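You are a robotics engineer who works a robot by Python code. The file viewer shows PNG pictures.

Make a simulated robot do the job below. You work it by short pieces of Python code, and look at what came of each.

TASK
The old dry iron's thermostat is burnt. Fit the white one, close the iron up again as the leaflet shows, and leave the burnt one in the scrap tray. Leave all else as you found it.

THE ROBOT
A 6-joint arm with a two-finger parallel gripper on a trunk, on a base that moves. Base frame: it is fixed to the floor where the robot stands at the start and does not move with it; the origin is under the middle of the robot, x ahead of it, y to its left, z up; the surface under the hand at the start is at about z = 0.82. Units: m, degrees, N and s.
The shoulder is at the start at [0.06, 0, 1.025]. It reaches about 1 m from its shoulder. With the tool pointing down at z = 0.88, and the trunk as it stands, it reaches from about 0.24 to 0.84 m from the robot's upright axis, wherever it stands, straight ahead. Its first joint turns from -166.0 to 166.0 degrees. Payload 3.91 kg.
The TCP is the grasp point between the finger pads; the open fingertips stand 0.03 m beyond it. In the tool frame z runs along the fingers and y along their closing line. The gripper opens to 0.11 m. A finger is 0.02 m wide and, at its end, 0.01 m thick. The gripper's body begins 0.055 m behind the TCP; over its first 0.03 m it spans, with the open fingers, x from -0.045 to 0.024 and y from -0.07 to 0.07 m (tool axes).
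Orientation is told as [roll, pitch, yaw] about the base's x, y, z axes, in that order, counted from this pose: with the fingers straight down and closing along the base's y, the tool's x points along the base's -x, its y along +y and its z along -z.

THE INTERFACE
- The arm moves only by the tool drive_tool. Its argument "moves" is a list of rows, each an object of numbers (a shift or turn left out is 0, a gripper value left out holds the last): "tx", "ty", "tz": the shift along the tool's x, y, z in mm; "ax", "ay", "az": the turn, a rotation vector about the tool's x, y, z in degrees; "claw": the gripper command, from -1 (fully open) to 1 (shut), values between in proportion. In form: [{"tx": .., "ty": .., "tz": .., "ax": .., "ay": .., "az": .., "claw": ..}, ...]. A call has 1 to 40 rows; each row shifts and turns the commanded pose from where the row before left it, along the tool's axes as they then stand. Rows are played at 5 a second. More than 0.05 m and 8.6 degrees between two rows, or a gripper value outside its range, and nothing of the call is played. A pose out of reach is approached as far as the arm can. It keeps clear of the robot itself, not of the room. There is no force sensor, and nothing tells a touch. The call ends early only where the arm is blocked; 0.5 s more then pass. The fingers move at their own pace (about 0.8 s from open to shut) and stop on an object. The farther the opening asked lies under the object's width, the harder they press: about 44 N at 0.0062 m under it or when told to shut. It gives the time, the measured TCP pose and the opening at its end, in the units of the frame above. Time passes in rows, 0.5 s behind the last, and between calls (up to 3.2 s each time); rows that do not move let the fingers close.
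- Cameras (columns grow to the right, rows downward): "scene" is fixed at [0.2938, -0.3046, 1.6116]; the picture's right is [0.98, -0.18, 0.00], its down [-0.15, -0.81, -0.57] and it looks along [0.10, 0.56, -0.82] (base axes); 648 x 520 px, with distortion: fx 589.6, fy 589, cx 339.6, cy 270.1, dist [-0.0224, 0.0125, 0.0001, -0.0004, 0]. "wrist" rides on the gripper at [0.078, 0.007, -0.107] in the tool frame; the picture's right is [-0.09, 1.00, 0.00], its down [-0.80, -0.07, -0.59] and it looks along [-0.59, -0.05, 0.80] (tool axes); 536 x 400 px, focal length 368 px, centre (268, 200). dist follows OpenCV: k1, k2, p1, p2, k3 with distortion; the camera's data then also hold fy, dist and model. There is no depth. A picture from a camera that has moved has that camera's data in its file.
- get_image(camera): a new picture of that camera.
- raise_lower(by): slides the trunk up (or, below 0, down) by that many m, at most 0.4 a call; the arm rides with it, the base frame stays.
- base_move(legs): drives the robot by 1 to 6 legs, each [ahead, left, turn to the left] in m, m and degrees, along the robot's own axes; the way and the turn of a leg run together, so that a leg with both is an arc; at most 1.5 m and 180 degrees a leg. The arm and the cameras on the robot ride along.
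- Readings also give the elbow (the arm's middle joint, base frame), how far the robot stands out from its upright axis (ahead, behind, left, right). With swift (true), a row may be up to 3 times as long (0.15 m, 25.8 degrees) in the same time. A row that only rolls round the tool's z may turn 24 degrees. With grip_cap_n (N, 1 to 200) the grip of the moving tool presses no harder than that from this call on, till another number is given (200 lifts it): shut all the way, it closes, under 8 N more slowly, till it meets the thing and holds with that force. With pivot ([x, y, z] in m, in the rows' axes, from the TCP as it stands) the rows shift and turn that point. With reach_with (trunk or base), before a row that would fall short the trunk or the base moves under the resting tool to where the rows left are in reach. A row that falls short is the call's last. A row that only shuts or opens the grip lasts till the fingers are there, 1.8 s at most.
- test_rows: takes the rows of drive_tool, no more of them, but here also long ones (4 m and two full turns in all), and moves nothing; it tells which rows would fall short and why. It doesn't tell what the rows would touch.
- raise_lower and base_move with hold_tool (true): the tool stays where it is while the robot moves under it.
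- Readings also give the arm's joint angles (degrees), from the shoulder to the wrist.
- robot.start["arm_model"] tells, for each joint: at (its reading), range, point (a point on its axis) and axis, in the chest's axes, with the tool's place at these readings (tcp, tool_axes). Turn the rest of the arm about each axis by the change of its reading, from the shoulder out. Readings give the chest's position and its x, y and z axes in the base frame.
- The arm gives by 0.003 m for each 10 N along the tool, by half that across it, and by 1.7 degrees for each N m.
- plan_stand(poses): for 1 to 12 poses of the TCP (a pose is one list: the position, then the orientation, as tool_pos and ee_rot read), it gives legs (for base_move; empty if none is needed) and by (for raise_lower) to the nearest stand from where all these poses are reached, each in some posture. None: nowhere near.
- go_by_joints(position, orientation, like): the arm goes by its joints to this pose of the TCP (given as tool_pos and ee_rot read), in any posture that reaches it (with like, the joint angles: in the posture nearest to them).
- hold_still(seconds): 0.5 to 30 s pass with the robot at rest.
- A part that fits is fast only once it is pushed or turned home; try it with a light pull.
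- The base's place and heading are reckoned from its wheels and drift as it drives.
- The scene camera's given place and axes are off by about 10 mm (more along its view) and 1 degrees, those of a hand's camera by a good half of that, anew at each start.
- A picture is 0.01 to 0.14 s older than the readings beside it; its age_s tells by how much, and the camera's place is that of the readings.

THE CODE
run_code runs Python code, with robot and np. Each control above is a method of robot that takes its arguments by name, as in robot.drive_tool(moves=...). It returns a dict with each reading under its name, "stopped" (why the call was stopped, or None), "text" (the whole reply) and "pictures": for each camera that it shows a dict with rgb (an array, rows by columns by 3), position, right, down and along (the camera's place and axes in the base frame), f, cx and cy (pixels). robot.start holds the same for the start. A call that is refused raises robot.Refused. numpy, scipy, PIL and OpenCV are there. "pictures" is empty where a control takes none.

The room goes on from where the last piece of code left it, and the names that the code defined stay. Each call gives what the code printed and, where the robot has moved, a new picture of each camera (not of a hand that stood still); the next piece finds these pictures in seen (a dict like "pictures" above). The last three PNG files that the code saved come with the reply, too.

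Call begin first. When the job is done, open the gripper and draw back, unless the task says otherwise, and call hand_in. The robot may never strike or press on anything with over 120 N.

Request:
begin()

```text
The code runs in /workdir/runs/start0.
time: 0.0
tool_pos: [0.3684, 0.3271, 1.0595]
ee_rot: [-0.2, 0.0, 0.0]
opening: 0.1101
joint angles: [-55.0, 23.4, 0.0, 87.5, 0.0, 69.1, 55.0]
elbow: [0.1335, 0.1053, 1.442]
trunk travel left (down, up): [-0.44, 0.1]
robot x, y, heading: [-0.0002, -0.0034, -0.0]
stands out: [0.418, 0.28, 0.418, 0.28]
chest position: [-0.0001, 0.0008, 1.0245]
chest axes: [[1.0, 0.0, -0.0003], [0.0, 1.0, -0.0011], [0.0003, 0.0011, 1.0]]
at 0 s; pictures: scene, wrist
```

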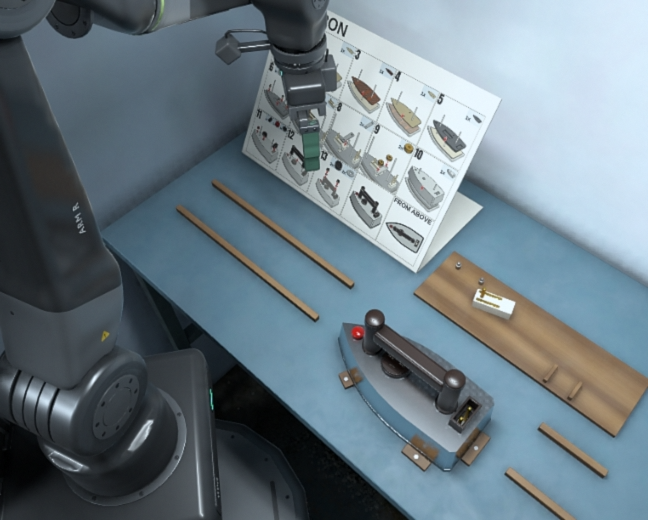

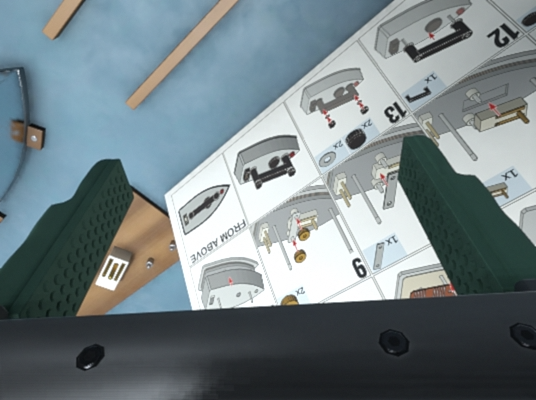

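```python
import numpy as np, cv2
from PIL import Image
s=robot.start
for k,v in s.items():
    if k=='pictures':
        for c,p in v.items():
            print(c,{a:(b if a!='rgb' else b.shape) for a,b in p.items()})
    else: print(k,v)
Image.fromarray(s['pictures']['scene']['rgb']).resize((1944,1560),Image.LANCZOS).save('a.png')
Image.fromarray(s['pictures']['wrist']['rgb']).resize((1608,1200),Image.LANCZOS).save('b.png')
```

```text
stopped None
text time: 0.0
tool_pos: [0.3684, 0.3271, 1.0595]
ee_rot: [-0.2, 0.0, 0.0]
opening: 0.1101
joint angles: [-55.0, 23.4, 0.0, 87.5, 0.0, 69.1, 55.0]
elbow: [0.1335, 0.1053, 1.442]
trunk travel left (down, up): [-0.44, 0.1]
robot x, y, heading: [-0.0002, -0.0034, -0.0]
stands out: [0.418, 0.28, 0.418, 0.28]
chest position: [-0.0001, 0.0008, 1.0245]
chest axes: [[1.0, 0.0, -0.0003], [0.0, 1.0, -0.0011], [0.0003, 0.0011, 1.0]]
time 0.0
tool_pos [0.3684, 0.3271, 1.0595]
ee_rot [-0.2, 0.0, 0.0]
opening 0.1101
joint angles [-55.0, 23.4, 0.0, 87.5, 0.0, 69.1, 55.0]
elbow [0.1335, 0.1053, 1.442]
trunk travel left (down, up) [-0.44, 0.1]
robot x, y, heading [-0.0002, -0.0034, -0.0]
stands out [0.418, 0.28, 0.418, 0.28]
chest position [-0.0001, 0.0008, 1.0245]
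chest axes [[1.0, 0.0, -0.0003], [0.0, 1.0, -0.0011], [0.0003, 0.0011, 1.0]]
scene {'position': array([ 0.2938, -0.3046,  1.6116]), 'right': array([ 0.983 , -0.1838,  0.    ]), 'down': array([-0.1515, -0.8102, -0.5662]), 'along': array([ 0.1041,  0.5565, -0.8243]), 'f': 589.6, 'cx': 339.6, 'cy': 270.1, 'fy': 589.0, 'dist': array([-0.0224,  0.0125,  0.0001, -0.0004,  0.    ]), 'model': 'radial', 'age_s': 0.032, 'rgb': (520, 648, 3)}
wrist {'position': array([0.2901, 0.3328, 1.1666]), 'right': array([ 0.0891,  0.996 , -0.0021]), 'down': array([ 0.8015, -0.0704,  0.5939]), 'along': array([ 0.5914, -0.0545, -0.8046]), 'f': 368.3, 'cx': 268.0, 'cy': 200.0, 'age_s': 0.015, 'rgb': (400, 536, 3)}
arm_model {'at': [-54.96, 23.37, 0.0, 87.5, 0.0, 69.13, 54.96], 'range': [[-164.0, 164.0], [-84.0, 118.0], [0.0, 0.0], [2.0, 152.0], [-164.0, 164.0], [-115.0, 115.0], [-172.0, 172.0]], 'point': [[0.0597, -0.0009, -0.1799], [0.0597, -0.0011, 0.0001], [0.089, 0.0407, 0.1186], [0.1311, 0.1006, 0.4148], [0.1827, 0.1742, 0.3272], [0.3674, 0.3242, 0.2402], [0.3674, 0.3242, 0.1702]], 'axis': [[0.0003, 0.0011, -1.0], [-0.8187, 0.5742, 0.0003], [0.0, 0.0, 0.0], [-0.8187, 0.5742, 0.0003], [0.5366, 0.7654, -0.3553], [-0.8187, 0.5742, 0.0003], [0.0003, 0.001, -1.0]], 'slides': [False, False, False, False, False, False, False], 'tcp': [0.3674, 0.3244, 0.0352], 'tool_axes': [[-1.0, -0.0001, -0.0003], [-0.0001, 1.0, 0.001], [0.0003, 0.001, -1.0]]}
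at 0 s; pictures: a.png, b.png
```

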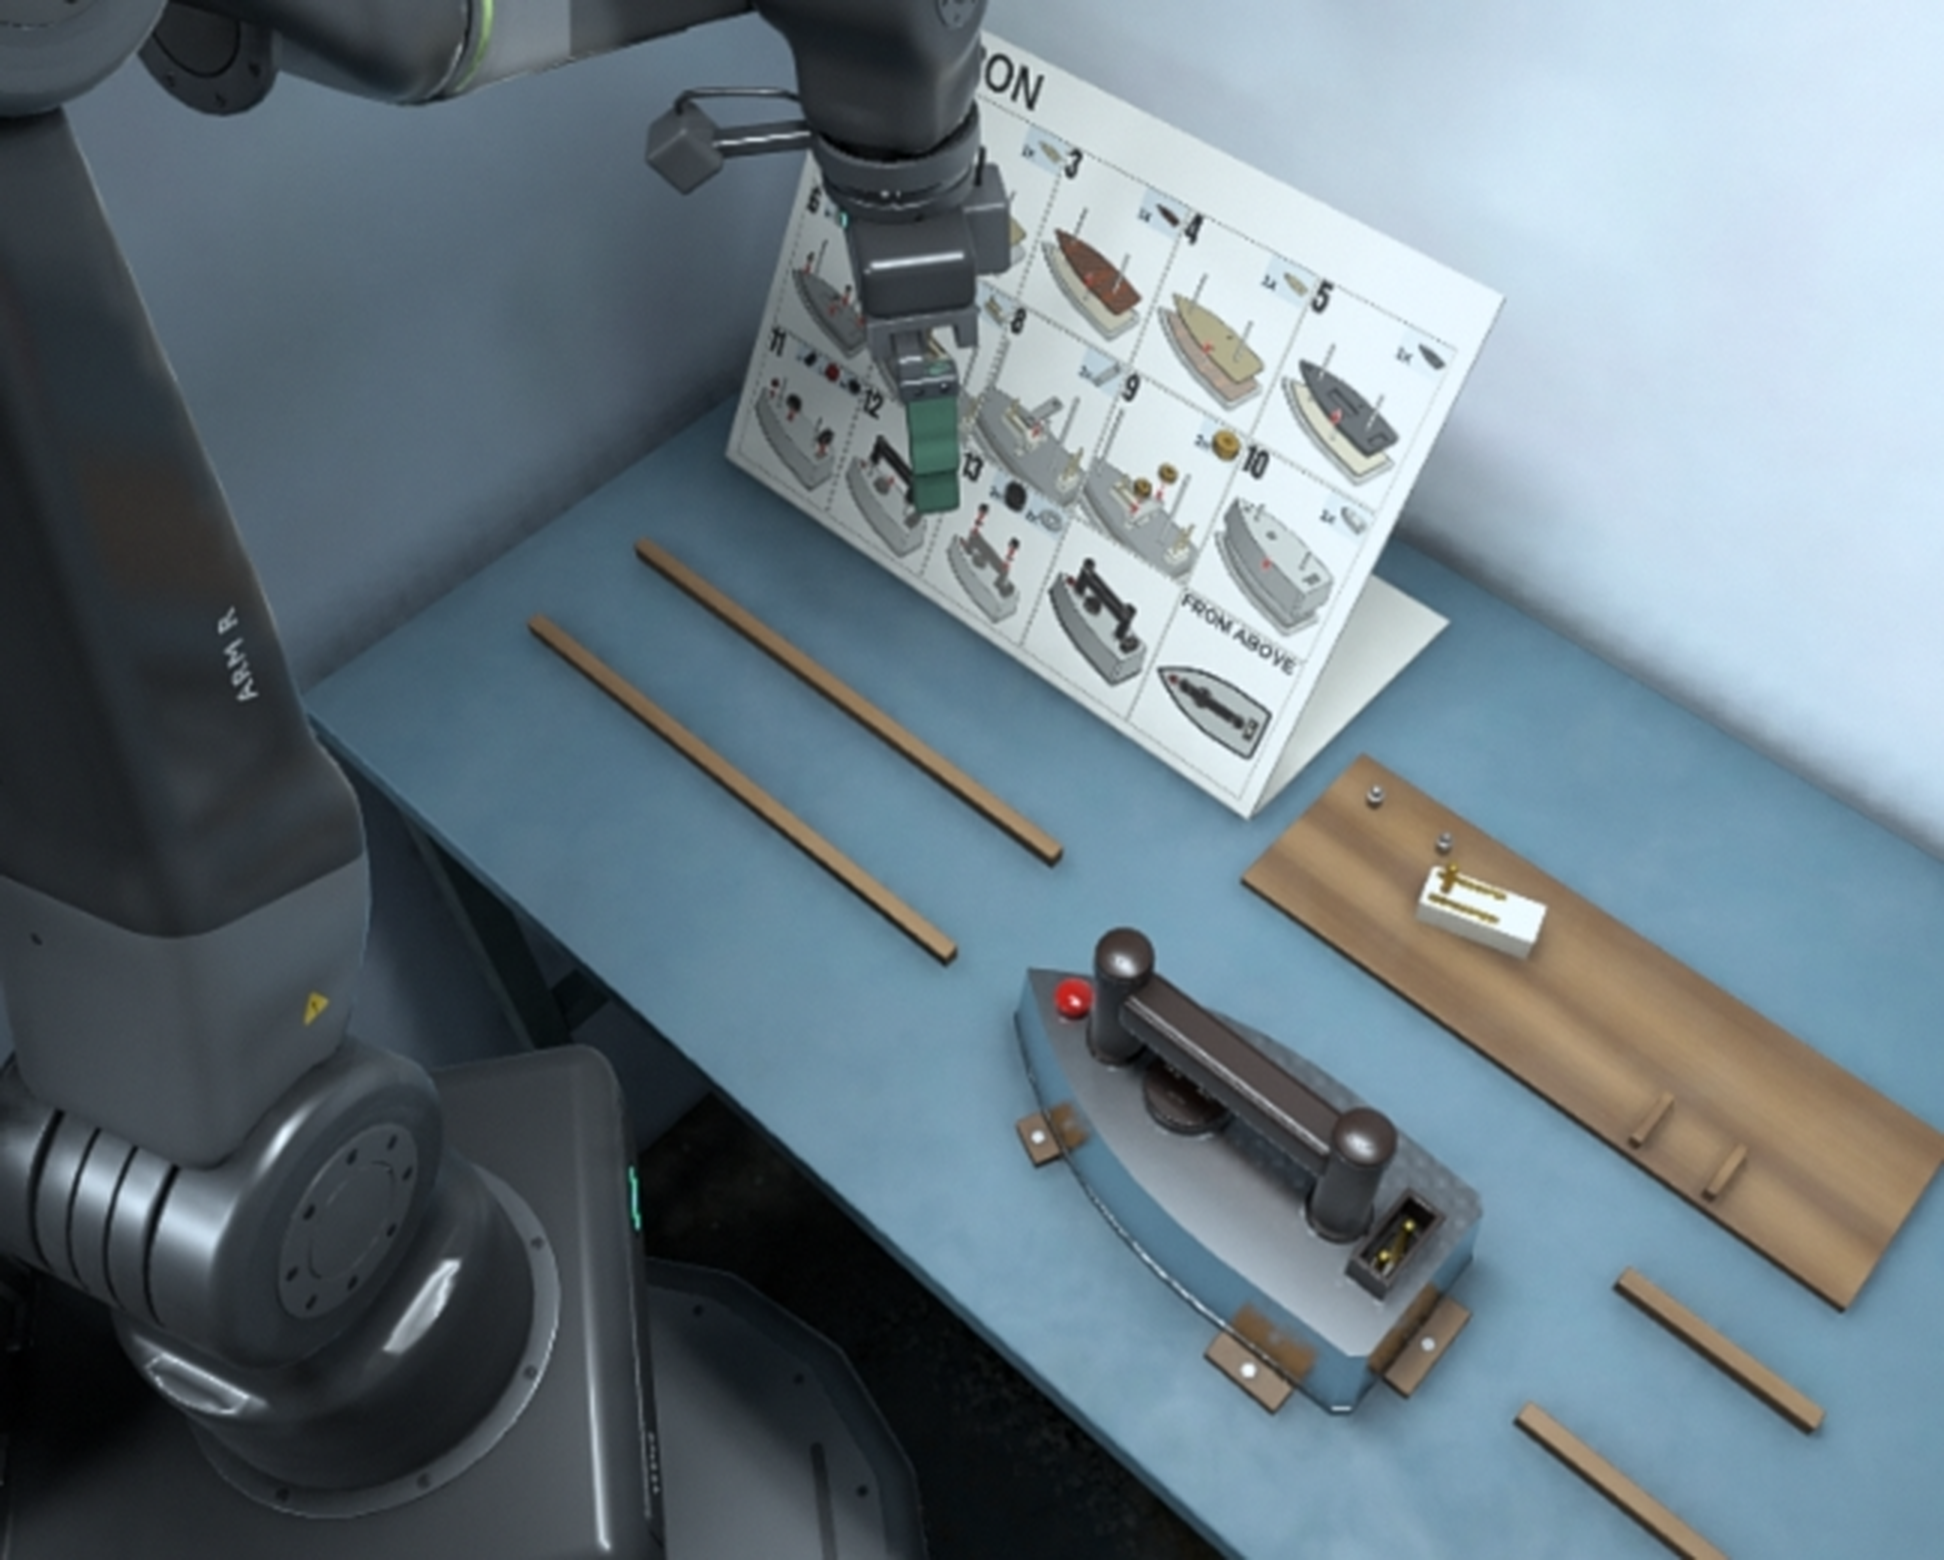

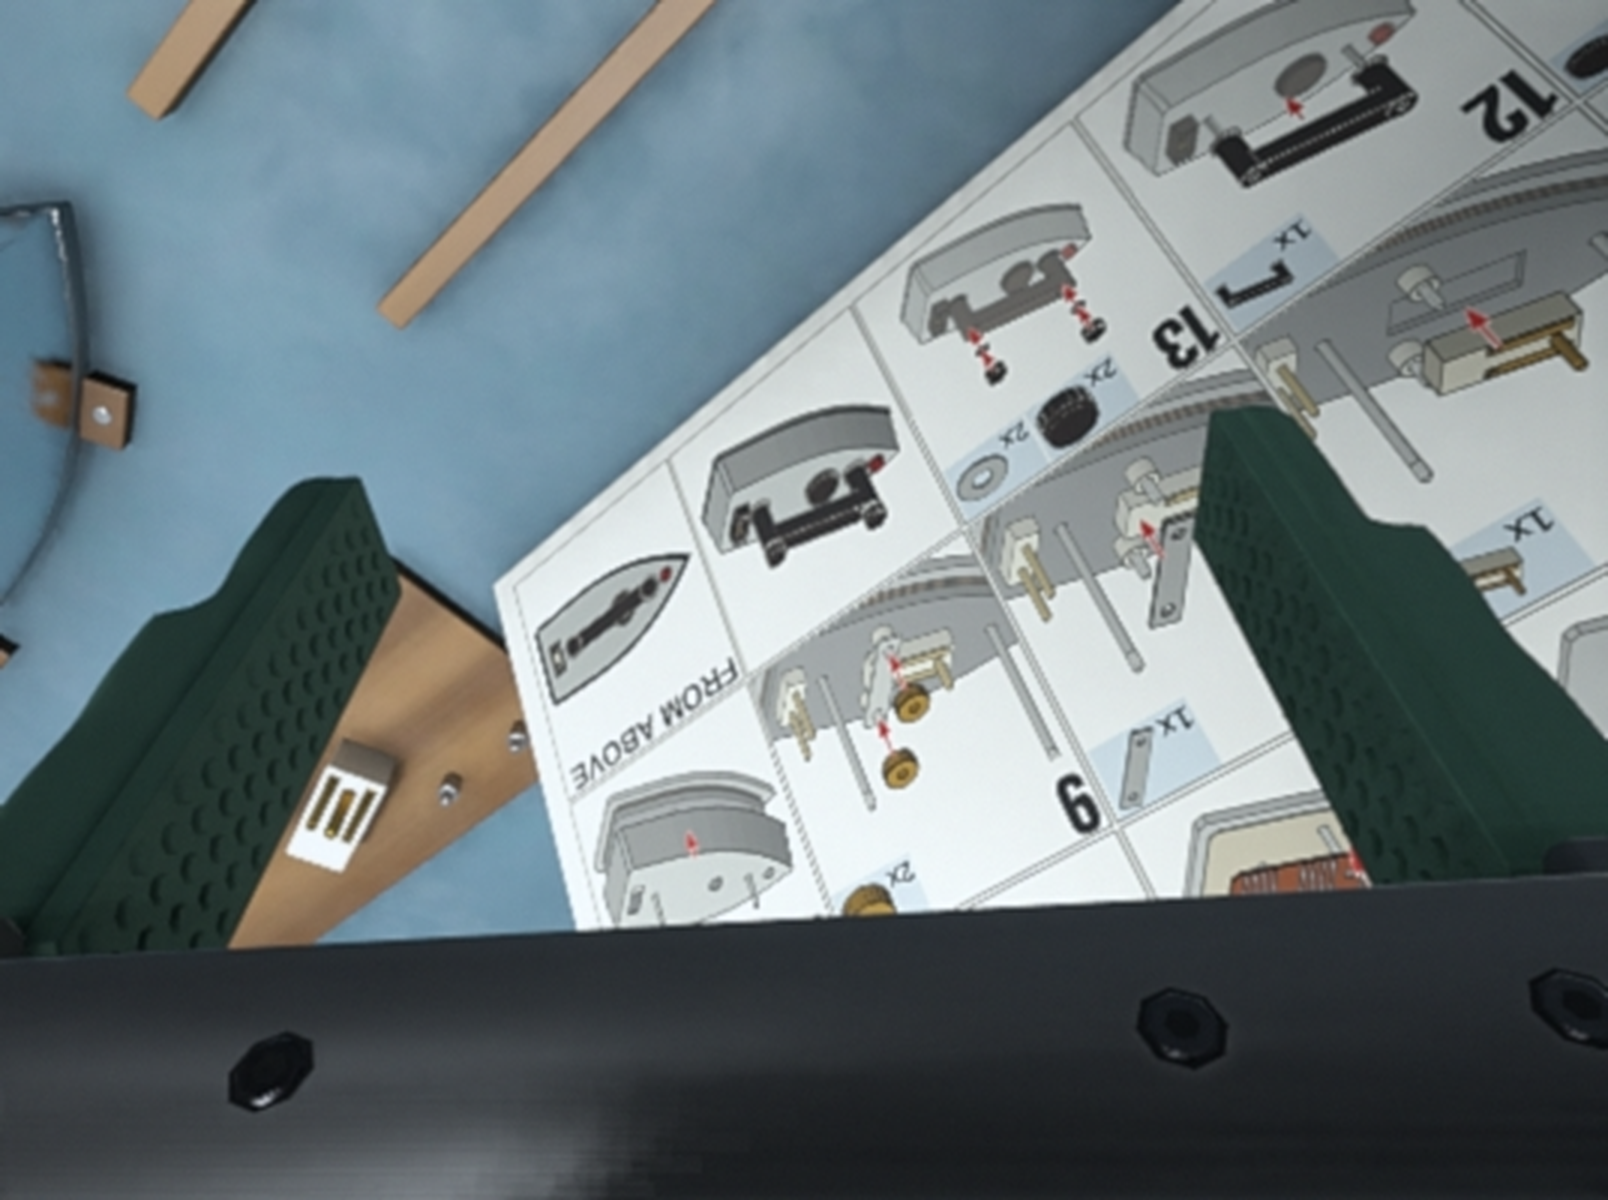

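```python
from scipy.spatial.transform import Rotation as Rot
np.set_printoptions(precision=4,suppress=True)
R0=np.diag([-1.,1,-1])
def rpy2R(r): return Rot.from_euler('xyz',r,degrees=True).as_matrix()@R0
def R2rpy(R): return Rot.from_matrix(R@R0.T).as_euler('xyz',degrees=True)
def camR(c): return np.array([c['right'],c['down'],c['along']]).T
def ray(c,u,v):
    fy=c.get('fy',c['f'])
    if 'dist' in c and c['dist'] is not None:
        K=np.array([[c['f'],0,c['cx']],[0,fy,c['cy']],[0,0,1]])
        x,y=cv2.undistortPoints(np.array([[[u,v]]],float),K,np.array(c['dist'],float))[0,0]
    else: x,y=(u-c['cx'])/c['f'],(v-c['cy'])/fy
    d=camR(c)@np.array([x,y,1.]); return np.array(c['position'],float),d/np.linalg.norm(d)
def onz(c,u,v,z):
    o,d=ray(c,u,v); return o+d*(z-o[2])/d[2]
def proj(c,P):
    P=np.atleast_2d(np.array(P,float)); q=(P-c['position'])@camR(c)
    x=q[:,0]/q[:,2]; y=q[:,1]/q[:,2]
    if 'dist' in c and c['dist'] is not None:
        k1,k2,p1,p2,k3=c['dist']; r2=x*x+y*y; g=1+k1*r2+k2*r2*r2+k3*r2**3
        x,y=x*g+2*p1*x*y+p2*(r2+2*x*x), y*g+p1*(r2+2*y*y)+2*p2*x*y
    return np.c_[x*c['f']+c['cx'],y*c.get('fy',c['f'])+c['cy']]
def tri(obs):
    A=np.zeros((3,3));b=np.zeros(3)
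    for c,u,v in obs:
        o,d=ray(c,u,v); M=np.eye(3)-np.outer(d,d); A+=M; b+=M@o
    P=np.linalg.solve(A,b)
    return P,[np.round(proj(c,P)[0]-[u,v],1).tolist() for c,u,v in obs]
sc=s['pictures']['scene']
for n,(u,v),z in [('table corner',(102,237),.82),('table front',(413,519),.82),('table back1',(470,180),.82),('table back2',(647,286),.82),('leaf L',(242,152),.82),('leaf R',(416,272),.82),('leaf back',(482,207),.82),
 ('rail1a',(177,207),.83),('rail1b',(317,318),.83),('rail2a',(213,182),.83),('rail2b',(353,284),.83),
 ('boardA',(414,293),.825),('boardB',(455,251),.825),('boardC',(614,436),.825),('white',(494,300),.84),('pin1',(458,265),.83),('pin2',(481,281),.83),
 ('rib1',(551,372),.83),('rib2',(575,390),.83),('rail3a',(541,426),.83),('rail3b',(606,473),.83),('rail4a',(508,471),.83),
 ('iron tip',(339,340),.825),('iron heel',(447,470),.825),('knobF',(375,318),.94),('knobR',(455,379),.94)]:
    print(n,onz(sc,u,v,z))
```

```text
table corner [0.0094 0.3712 0.82  ]
table front [ 0.4148 -0.1635  0.82  ]
table back1 [0.6642 0.3822 0.82  ]
table back2 [0.8741 0.1085 0.82  ]
leaf L [0.2622 0.5305 0.82  ]
leaf R [0.5152 0.2033 0.82  ]
leaf back [0.6652 0.3164 0.82  ]
rail1a [0.1391 0.406  0.83  ]
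rail1b [0.3424 0.1423 0.83  ]
rail2a [0.2045 0.4536 0.83  ]
rail2b [0.4084 0.1929 0.83  ]
boardA [0.5004 0.1618 0.825 ]
boardB [0.5882 0.2291 0.825 ]
boardC [ 0.7104 -0.1122  0.825 ]
white [0.6143 0.1179 0.84  ]
pin1 [0.5829 0.1977 0.83  ]
pin2 [0.6097 0.1611 0.83  ]
rib1 [ 0.6594 -0.0083  0.83  ]
rib2 [ 0.6824 -0.0409  0.83  ]
rail3a [ 0.6154 -0.0816  0.83  ]
rail3b [ 0.6757 -0.1575  0.83  ]
rail4a [ 0.5504 -0.1309  0.83  ]
iron tip [0.3689 0.1017 0.825 ]
iron heel [ 0.4734 -0.1135  0.825 ]
knobF [0.4102 0.0654 0.94  ]
knobR [ 0.4881 -0.0369  0.94  ]
at 0 s; pictures: none, as the robot has not moved
```

```python
TH=37.5
def setT(th):
    global U,W,TH,RT
    TH=th; a=np.radians(th); W=np.array([np.cos(a),np.sin(a),0]); U=np.array([np.sin(a),-np.cos(a),0]); RT=np.array([U,W,[0,0,1.]]).T
setT(37.5)
def B(u,w=None,z=None):
    p=np.array(u,float) if w is None else np.array([u,w,z],float)
    return p@RT.T
def T(p): return np.array(p,float)@RT
o,d=ray(sc,501,98); o=T(o); d=T(d); print('leaf top',o+d*(0.1525-o[0])/d[0])
last=dict(s); LOG=[]
def meas(r=None):
    r=r or last
    return np.array(r['tool_pos'],float),rpy2R(r['ee_rot'])
def st(r=None):
    r=r or last
    p,R=meas(r); e=R2rpy(R)
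    print('t',r['time'],'T',T(p),'rpy',np.round(r['ee_rot'],1),'yawT',round(e[2]-TH,1),'open',r['opening'],'J',r['joint angles'],'stop',r['stopped'])
CP,CR=meas()
def mkrows(p0,Ra,p1,Rb,step=0.03,astep=7.,claw=None):
    rv=Rot.from_matrix(Ra.T@Rb).as_rotvec(degrees=True)
    n=int(max(1,np.ceil(np.linalg.norm(p1-p0)/step-1e-9),np.ceil(np.linalg.norm(rv)/astep-1e-9)))
    rows=[];R=Ra.copy();dR=Rot.from_rotvec(rv/n,degrees=True).as_matrix()
    for i in range(n):
        t=R.T@(p1-p0)/n*1000
        row=dict(tx=float(t[0]),ty=float(t[1]),tz=float(t[2]),ax=float(rv[0]/n),ay=float(rv[1]/n),az=float(rv[2]/n))
        if claw is not None: row['claw']=float(claw)
        rows.append(row); R=R@dR
    return rows
def drive(rows,**kw):
    global last
    for i in range(0,len(rows),40):
        last=robot.drive_tool(moves=rows[i:i+40],**kw)
        if last['stopped']: print('STOPPED',last['stopped']); break
    return last
def Rt(yaw=0,pitch=0,roll=0):
    # yaw relative to table normal; pitch<0 tips the fingers forward
    return rpy2R([roll,pitch,yaw+TH])
p1=B(-0.054,0.38,1.06);R1=Rt(0,-25)
pa=B(-0.035,0.40,1.06)
rows=mkrows(CP,CR,pa,CR)+mkrows(pa,CR,p1,R1)
print(robot.test_rows(moves=rows)['text'])
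drive(rows); st(); print(last['text']); print(T(p1),R2rpy(R1))
```

```text
leaf top [0.1525 0.6754 1.0851]
every row is in reach
t 3.3 T [-0.0531  0.3789  1.0599] rpy [ -0.1 -25.1  37.5] yawT 0.0 open 0.1101 J [-71.2, 1.2, 0.0, 120.5, -22.0, 39.2, 48.5] stop None
time: 3.3
tool_pos: [0.2683, 0.2728, 1.0599]
ee_rot: [-0.1, -25.1, 37.5]
opening: 0.1101
joint angles: [-71.2, 1.2, 0.0, 120.5, -22.0, 39.2, 48.5]
elbow: [0.0452, -0.038, 1.4554]
joints allow a turn about the tool's z of: [120.0, -220.0]
trunk travel left (down, up): [-0.44, 0.1]
robot x, y, heading: [-0.0002, -0.0034, -0.0]
stands out: [0.324, 0.28, 0.337, 0.28]
chest position: [-0.0013, 0.0007, 1.025]
chest axes: [[1.0, 0.0, 0.0003], [0.0, 1.0, -0.0004], [-0.0003, 0.0004, 1.0]]
[-0.054  0.38   1.06 ] [  0.  -25.   37.5]
at 3 s; pictures: scene, wrist
```

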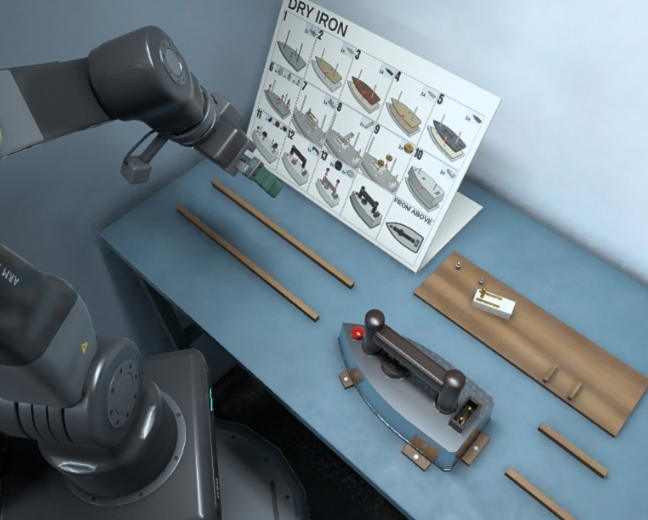

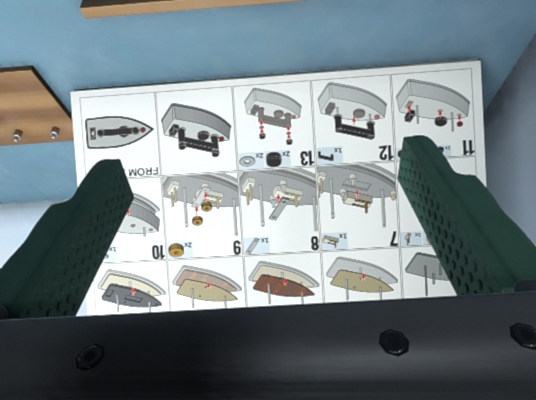

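```python
CP,CR=p1,R1
def go(p,R=None,step=0.03,astep=7.,claw=None,**kw):
    global CP,CR
    R=CR if R is None else R
    p=np.array(p,float)
    r=drive(mkrows(CP,CR,p,R,step,astep,claw),**kw)
    if r['stopped']: CP,CR=meas(r)
    else: CP,CR=p,R
    return r
def wr(): return robot.get_image(camera='wrist')['pictures']['wrist']
def scn(): return robot.get_image(camera='scene')['pictures']['scene']
def show(c,name,k=3,box=None,flip=False):
    im=Image.fromarray(c['rgb'])
    if box: im=im.crop(box)
    im=im.resize((int(im.width*k),int(im.height*k)),Image.BICUBIC)
    if flip: im=im.rotate(180)
    im.save(name)
PIC={}
def leaf(u,sv,off): # point off the leaflet
    a=np.radians(28.4); return B(u,0.532+sv*np.sin(a)-off*np.cos(a),0.82+sv*np.cos(a)+off*np.sin(a))
for i,(u,sv) in enumerate([(-0.13,0.135),(-0.05,0.135),(0.03,0.135)]):
    go(leaf(u,sv,0.075),Rt(0,-25)); st(); PIC['leaf%d'%i]=c=wr(); show(c,'l%d.png'%i,3,flip=True)
```

```text
t 5.2 T [-0.1285  0.5302  0.9755] rpy [ -0.2 -25.   37.4] yawT -0.1 open 0.1101 J [-67.8, 30.4, 0.0, 102.7, -27.6, 27.8, 52.8] stop None
t 6.9 T [-0.0483  0.5289  0.9738] rpy [  0.1 -25.1  37.4] yawT -0.1 open 0.1101 J [-58.3, 27.8, 0.0, 105.9, -21.4, 24.2, 38.7] stop None
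t 8.1 T [0.0294 0.5303 0.9746] rpy [  0.2 -25.1  37.4] yawT -0.1 open 0.1101 J [-47.6, 26.9, 0.0, 105.5, -10.6, 23.2, 18.9] stop None
at 8 s; pictures: scene, wrist, l0.png, l1.png, l2.png
```

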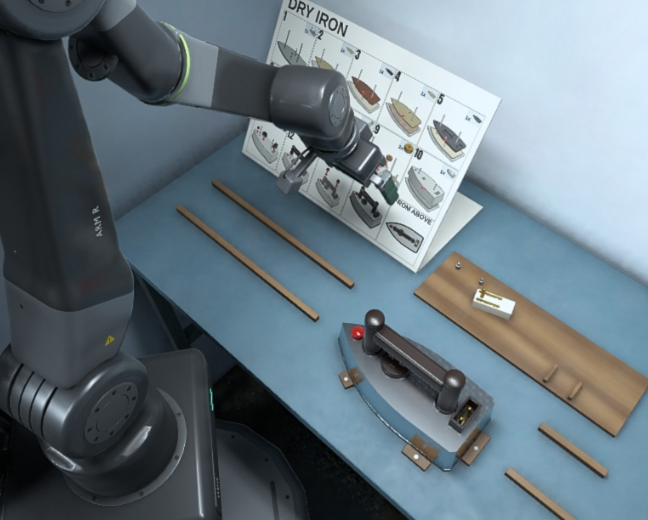

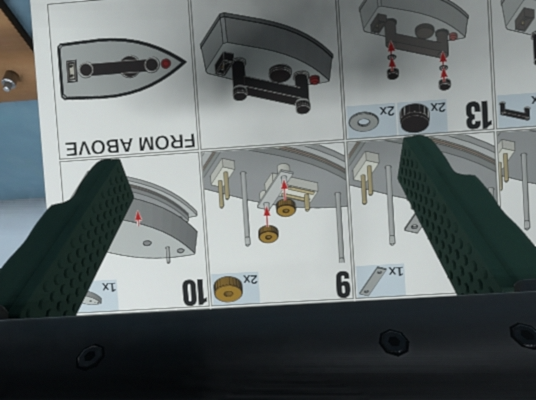

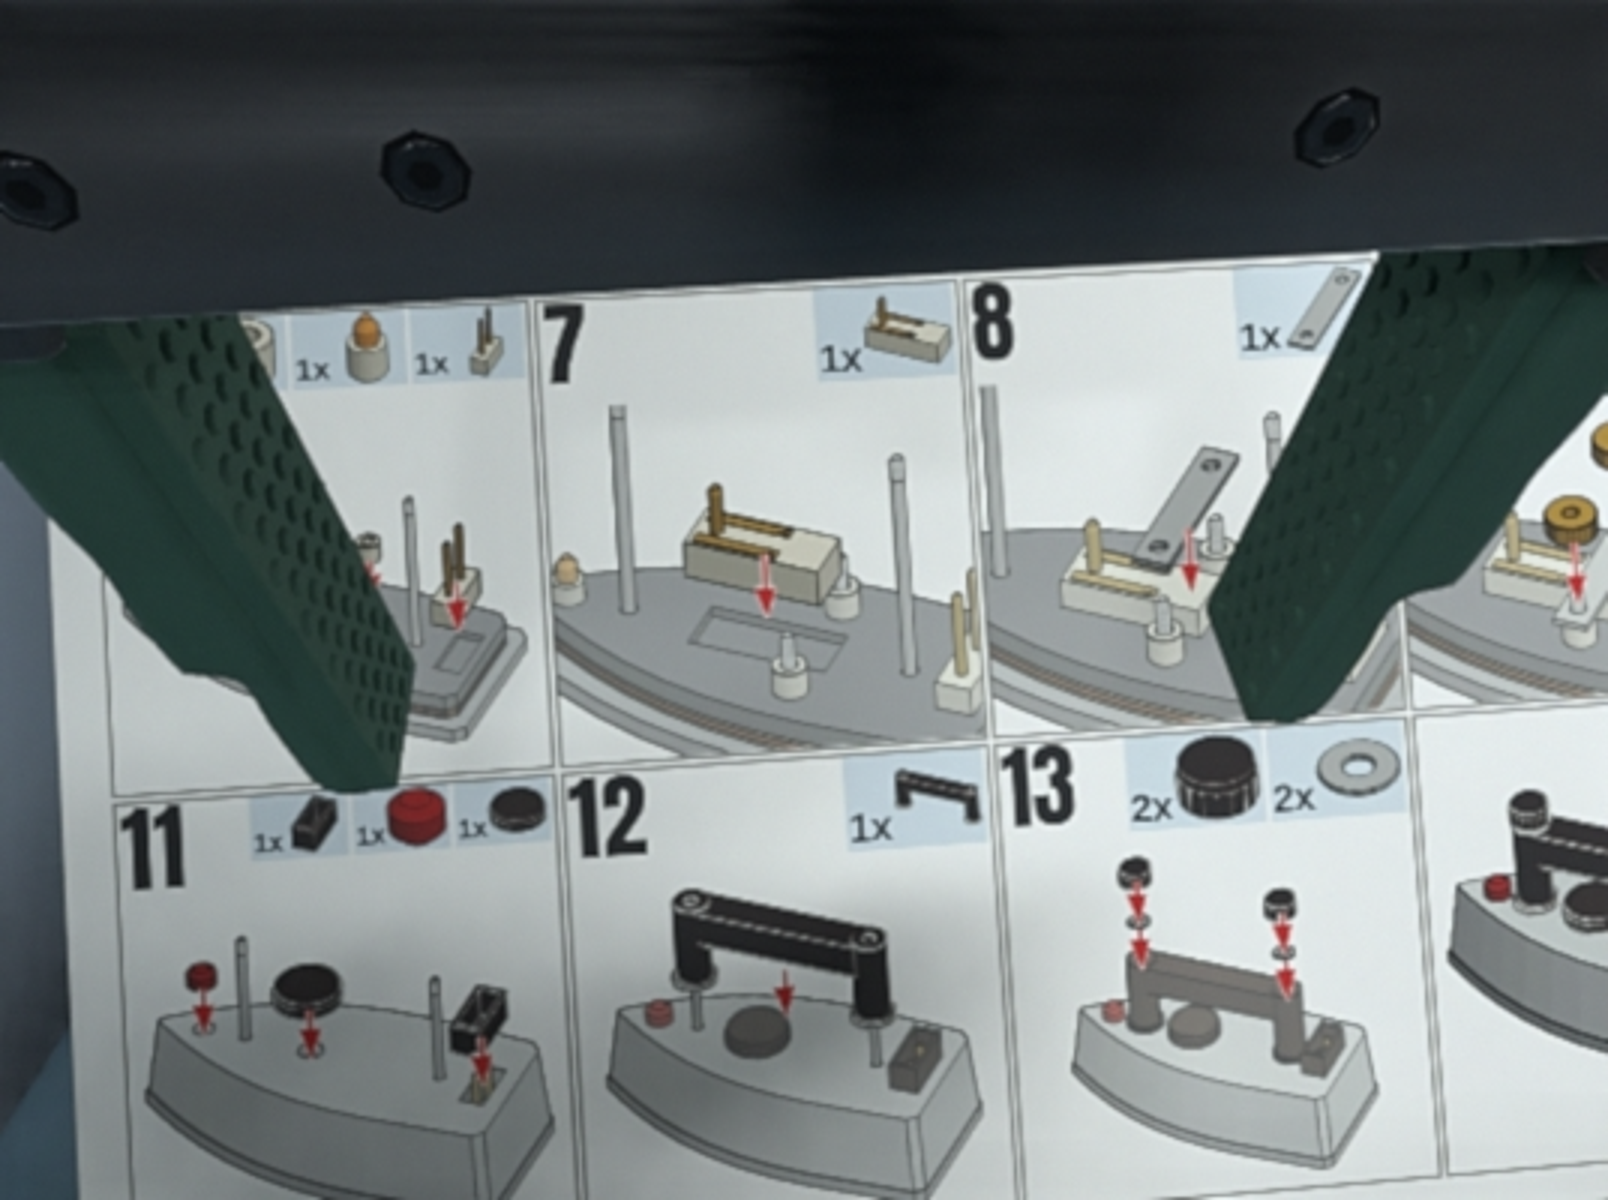

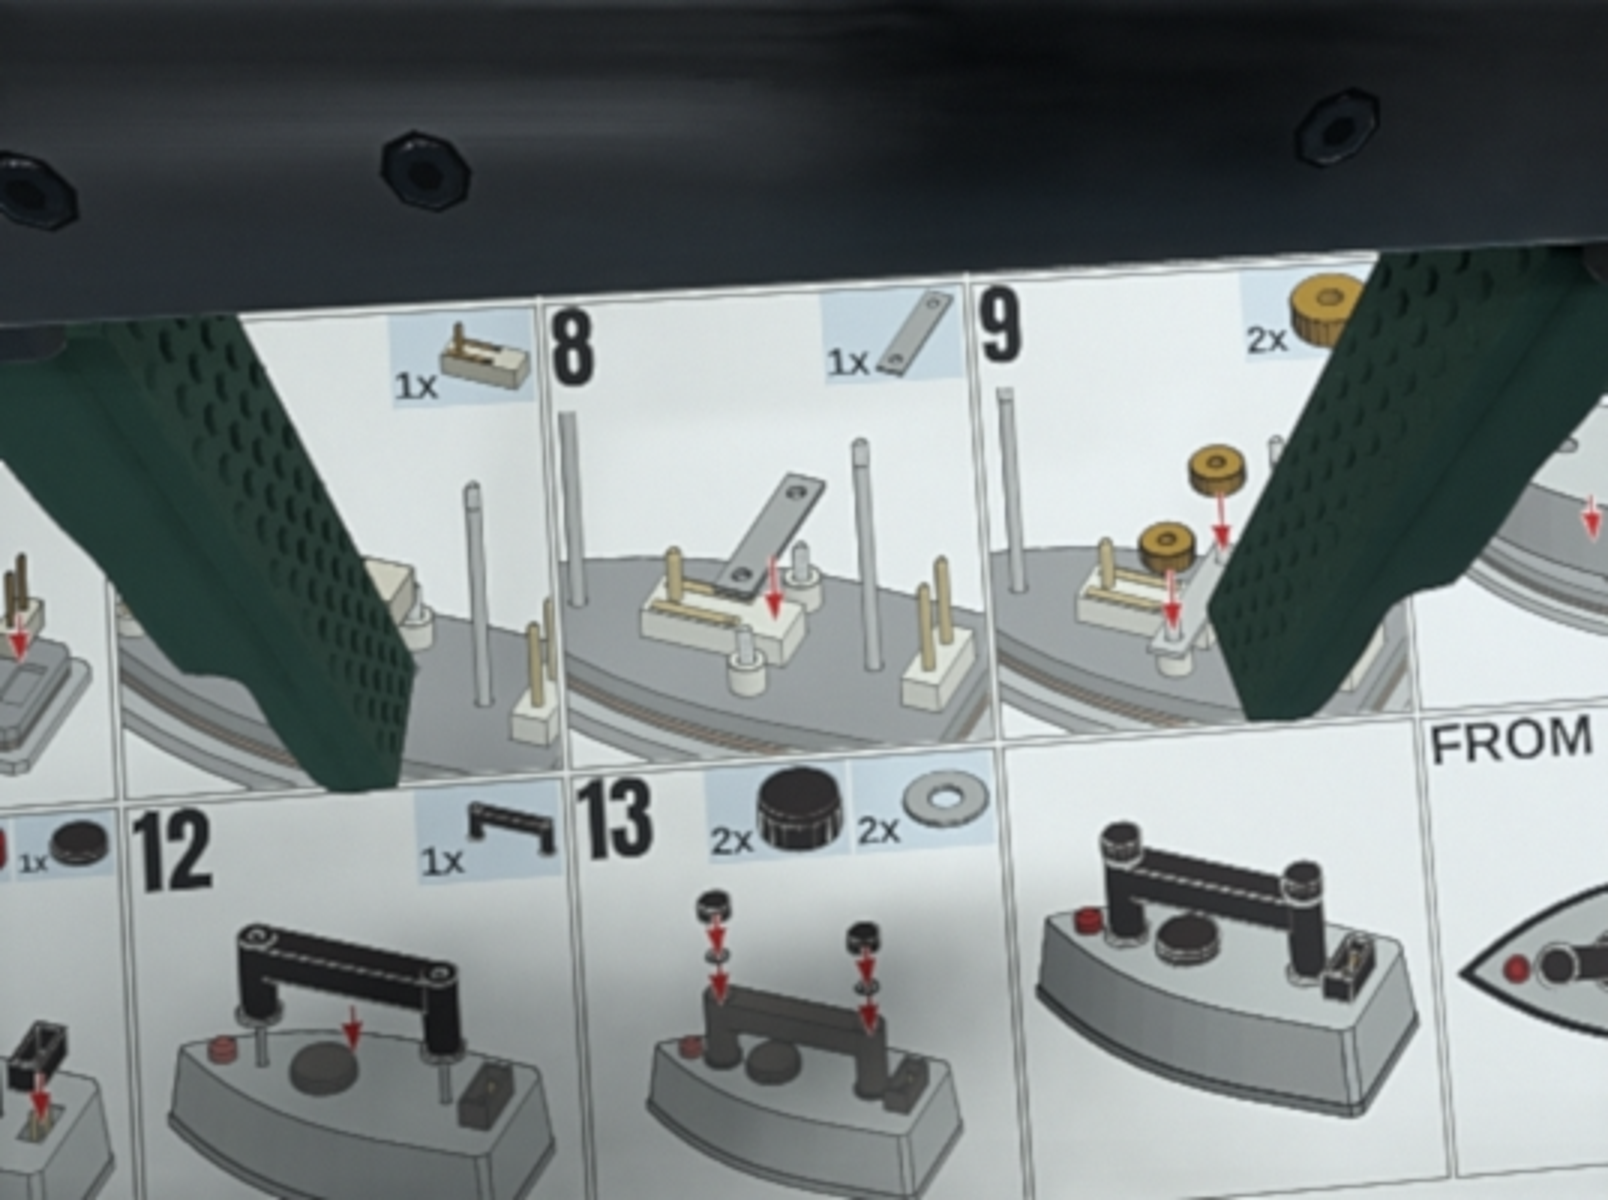

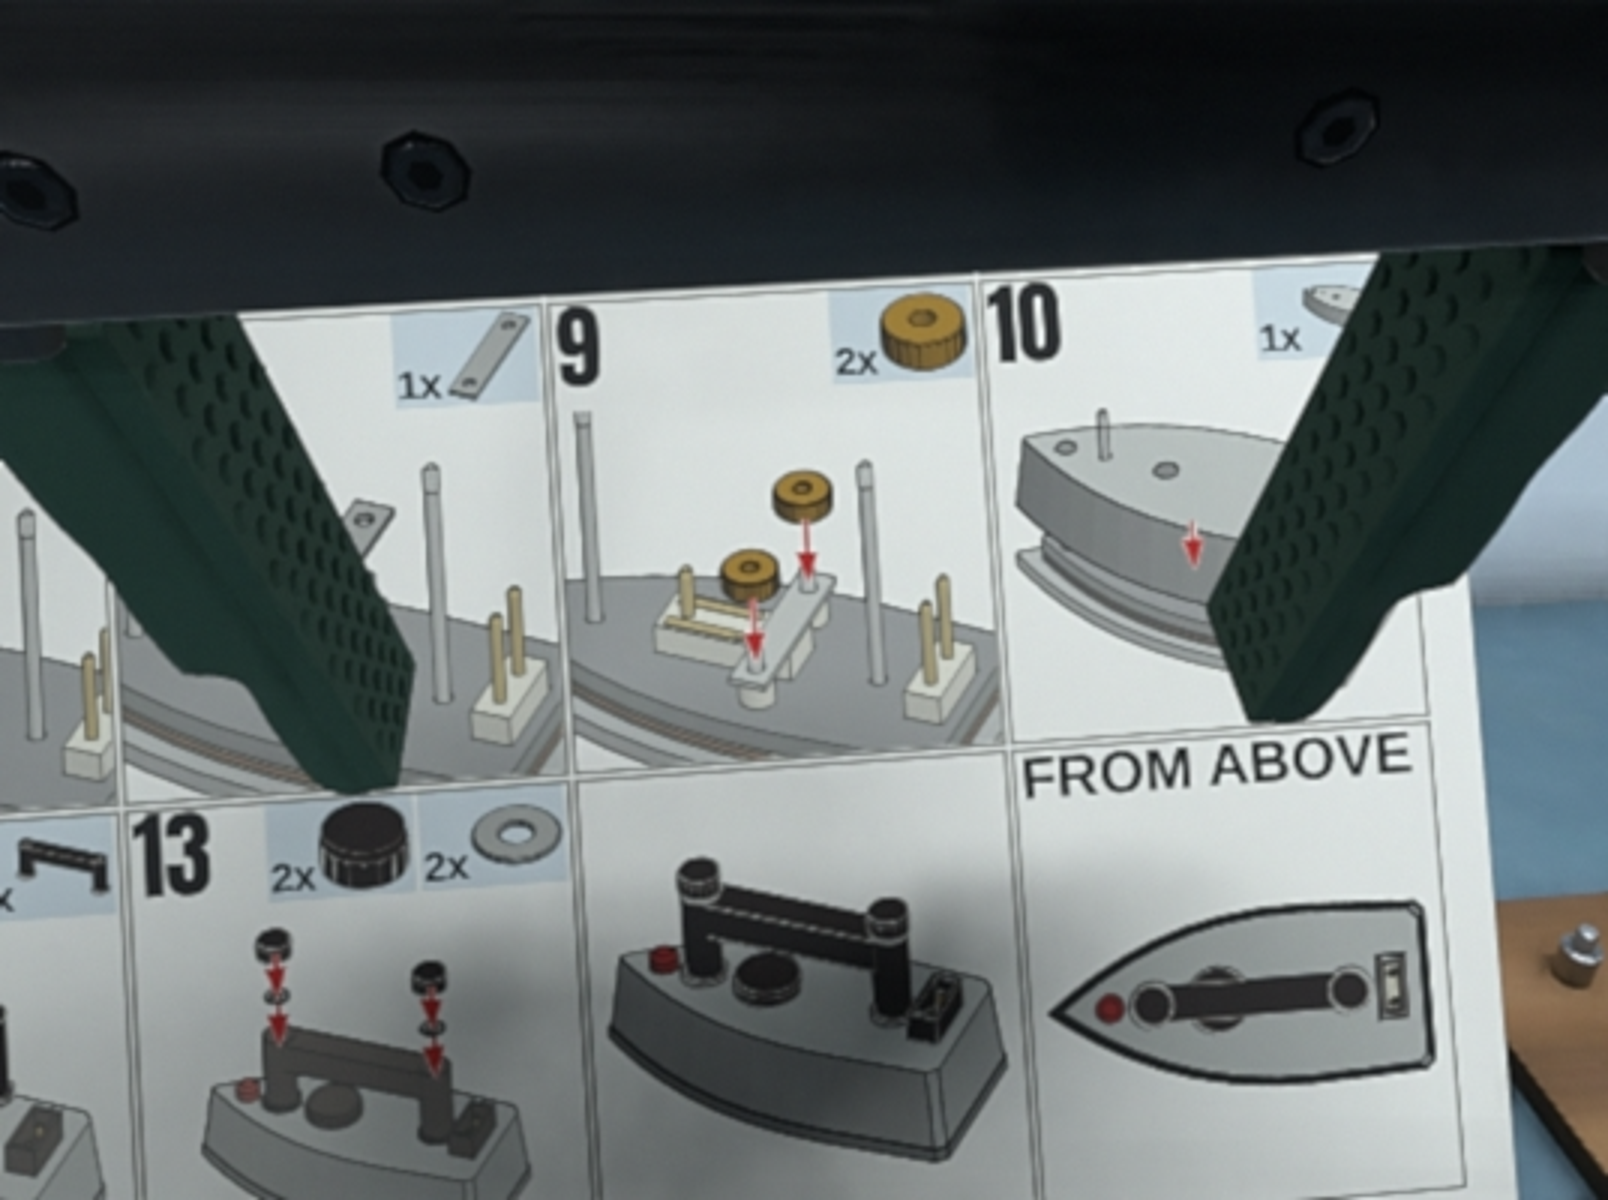

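```python
for i,(u,sv) in enumerate([(0.07,0.215),(-0.05,0.215),(-0.19,0.215)]):
    go(leaf(u,sv,0.08),Rt(0,-25)); st(); PIC['leafb%d'%i]=c=wr(); show(c,'l%d.png'%i,3,box=(0,0,536,320),flip=True)
```

```text
t 9.2 T [0.0692 0.5624 1.046 ] rpy [  0.2 -24.9  37.4] yawT -0.1 open 0.1101 J [-41.6, 23.4, 0.0, 93.9, -2.7, 37.7, 6.0] stop None
t 10.4 T [-0.0511  0.5614  1.0477] rpy [ -0.2 -24.9  37.3] yawT -0.2 open 0.1101 J [-57.3, 24.3, 0.0, 94.3, -13.5, 38.5, 28.9] stop None
t 11.8 T [-0.1918  0.5623  1.0499] rpy [ -0.2 -24.9  37.3] yawT -0.2 open 0.1101 J [-72.8, 29.8, 0.0, 87.2, -20.7, 44.0, 47.9] stop None
at 12 s; pictures: scene, wrist, l0.png, l1.png, l2.png
```

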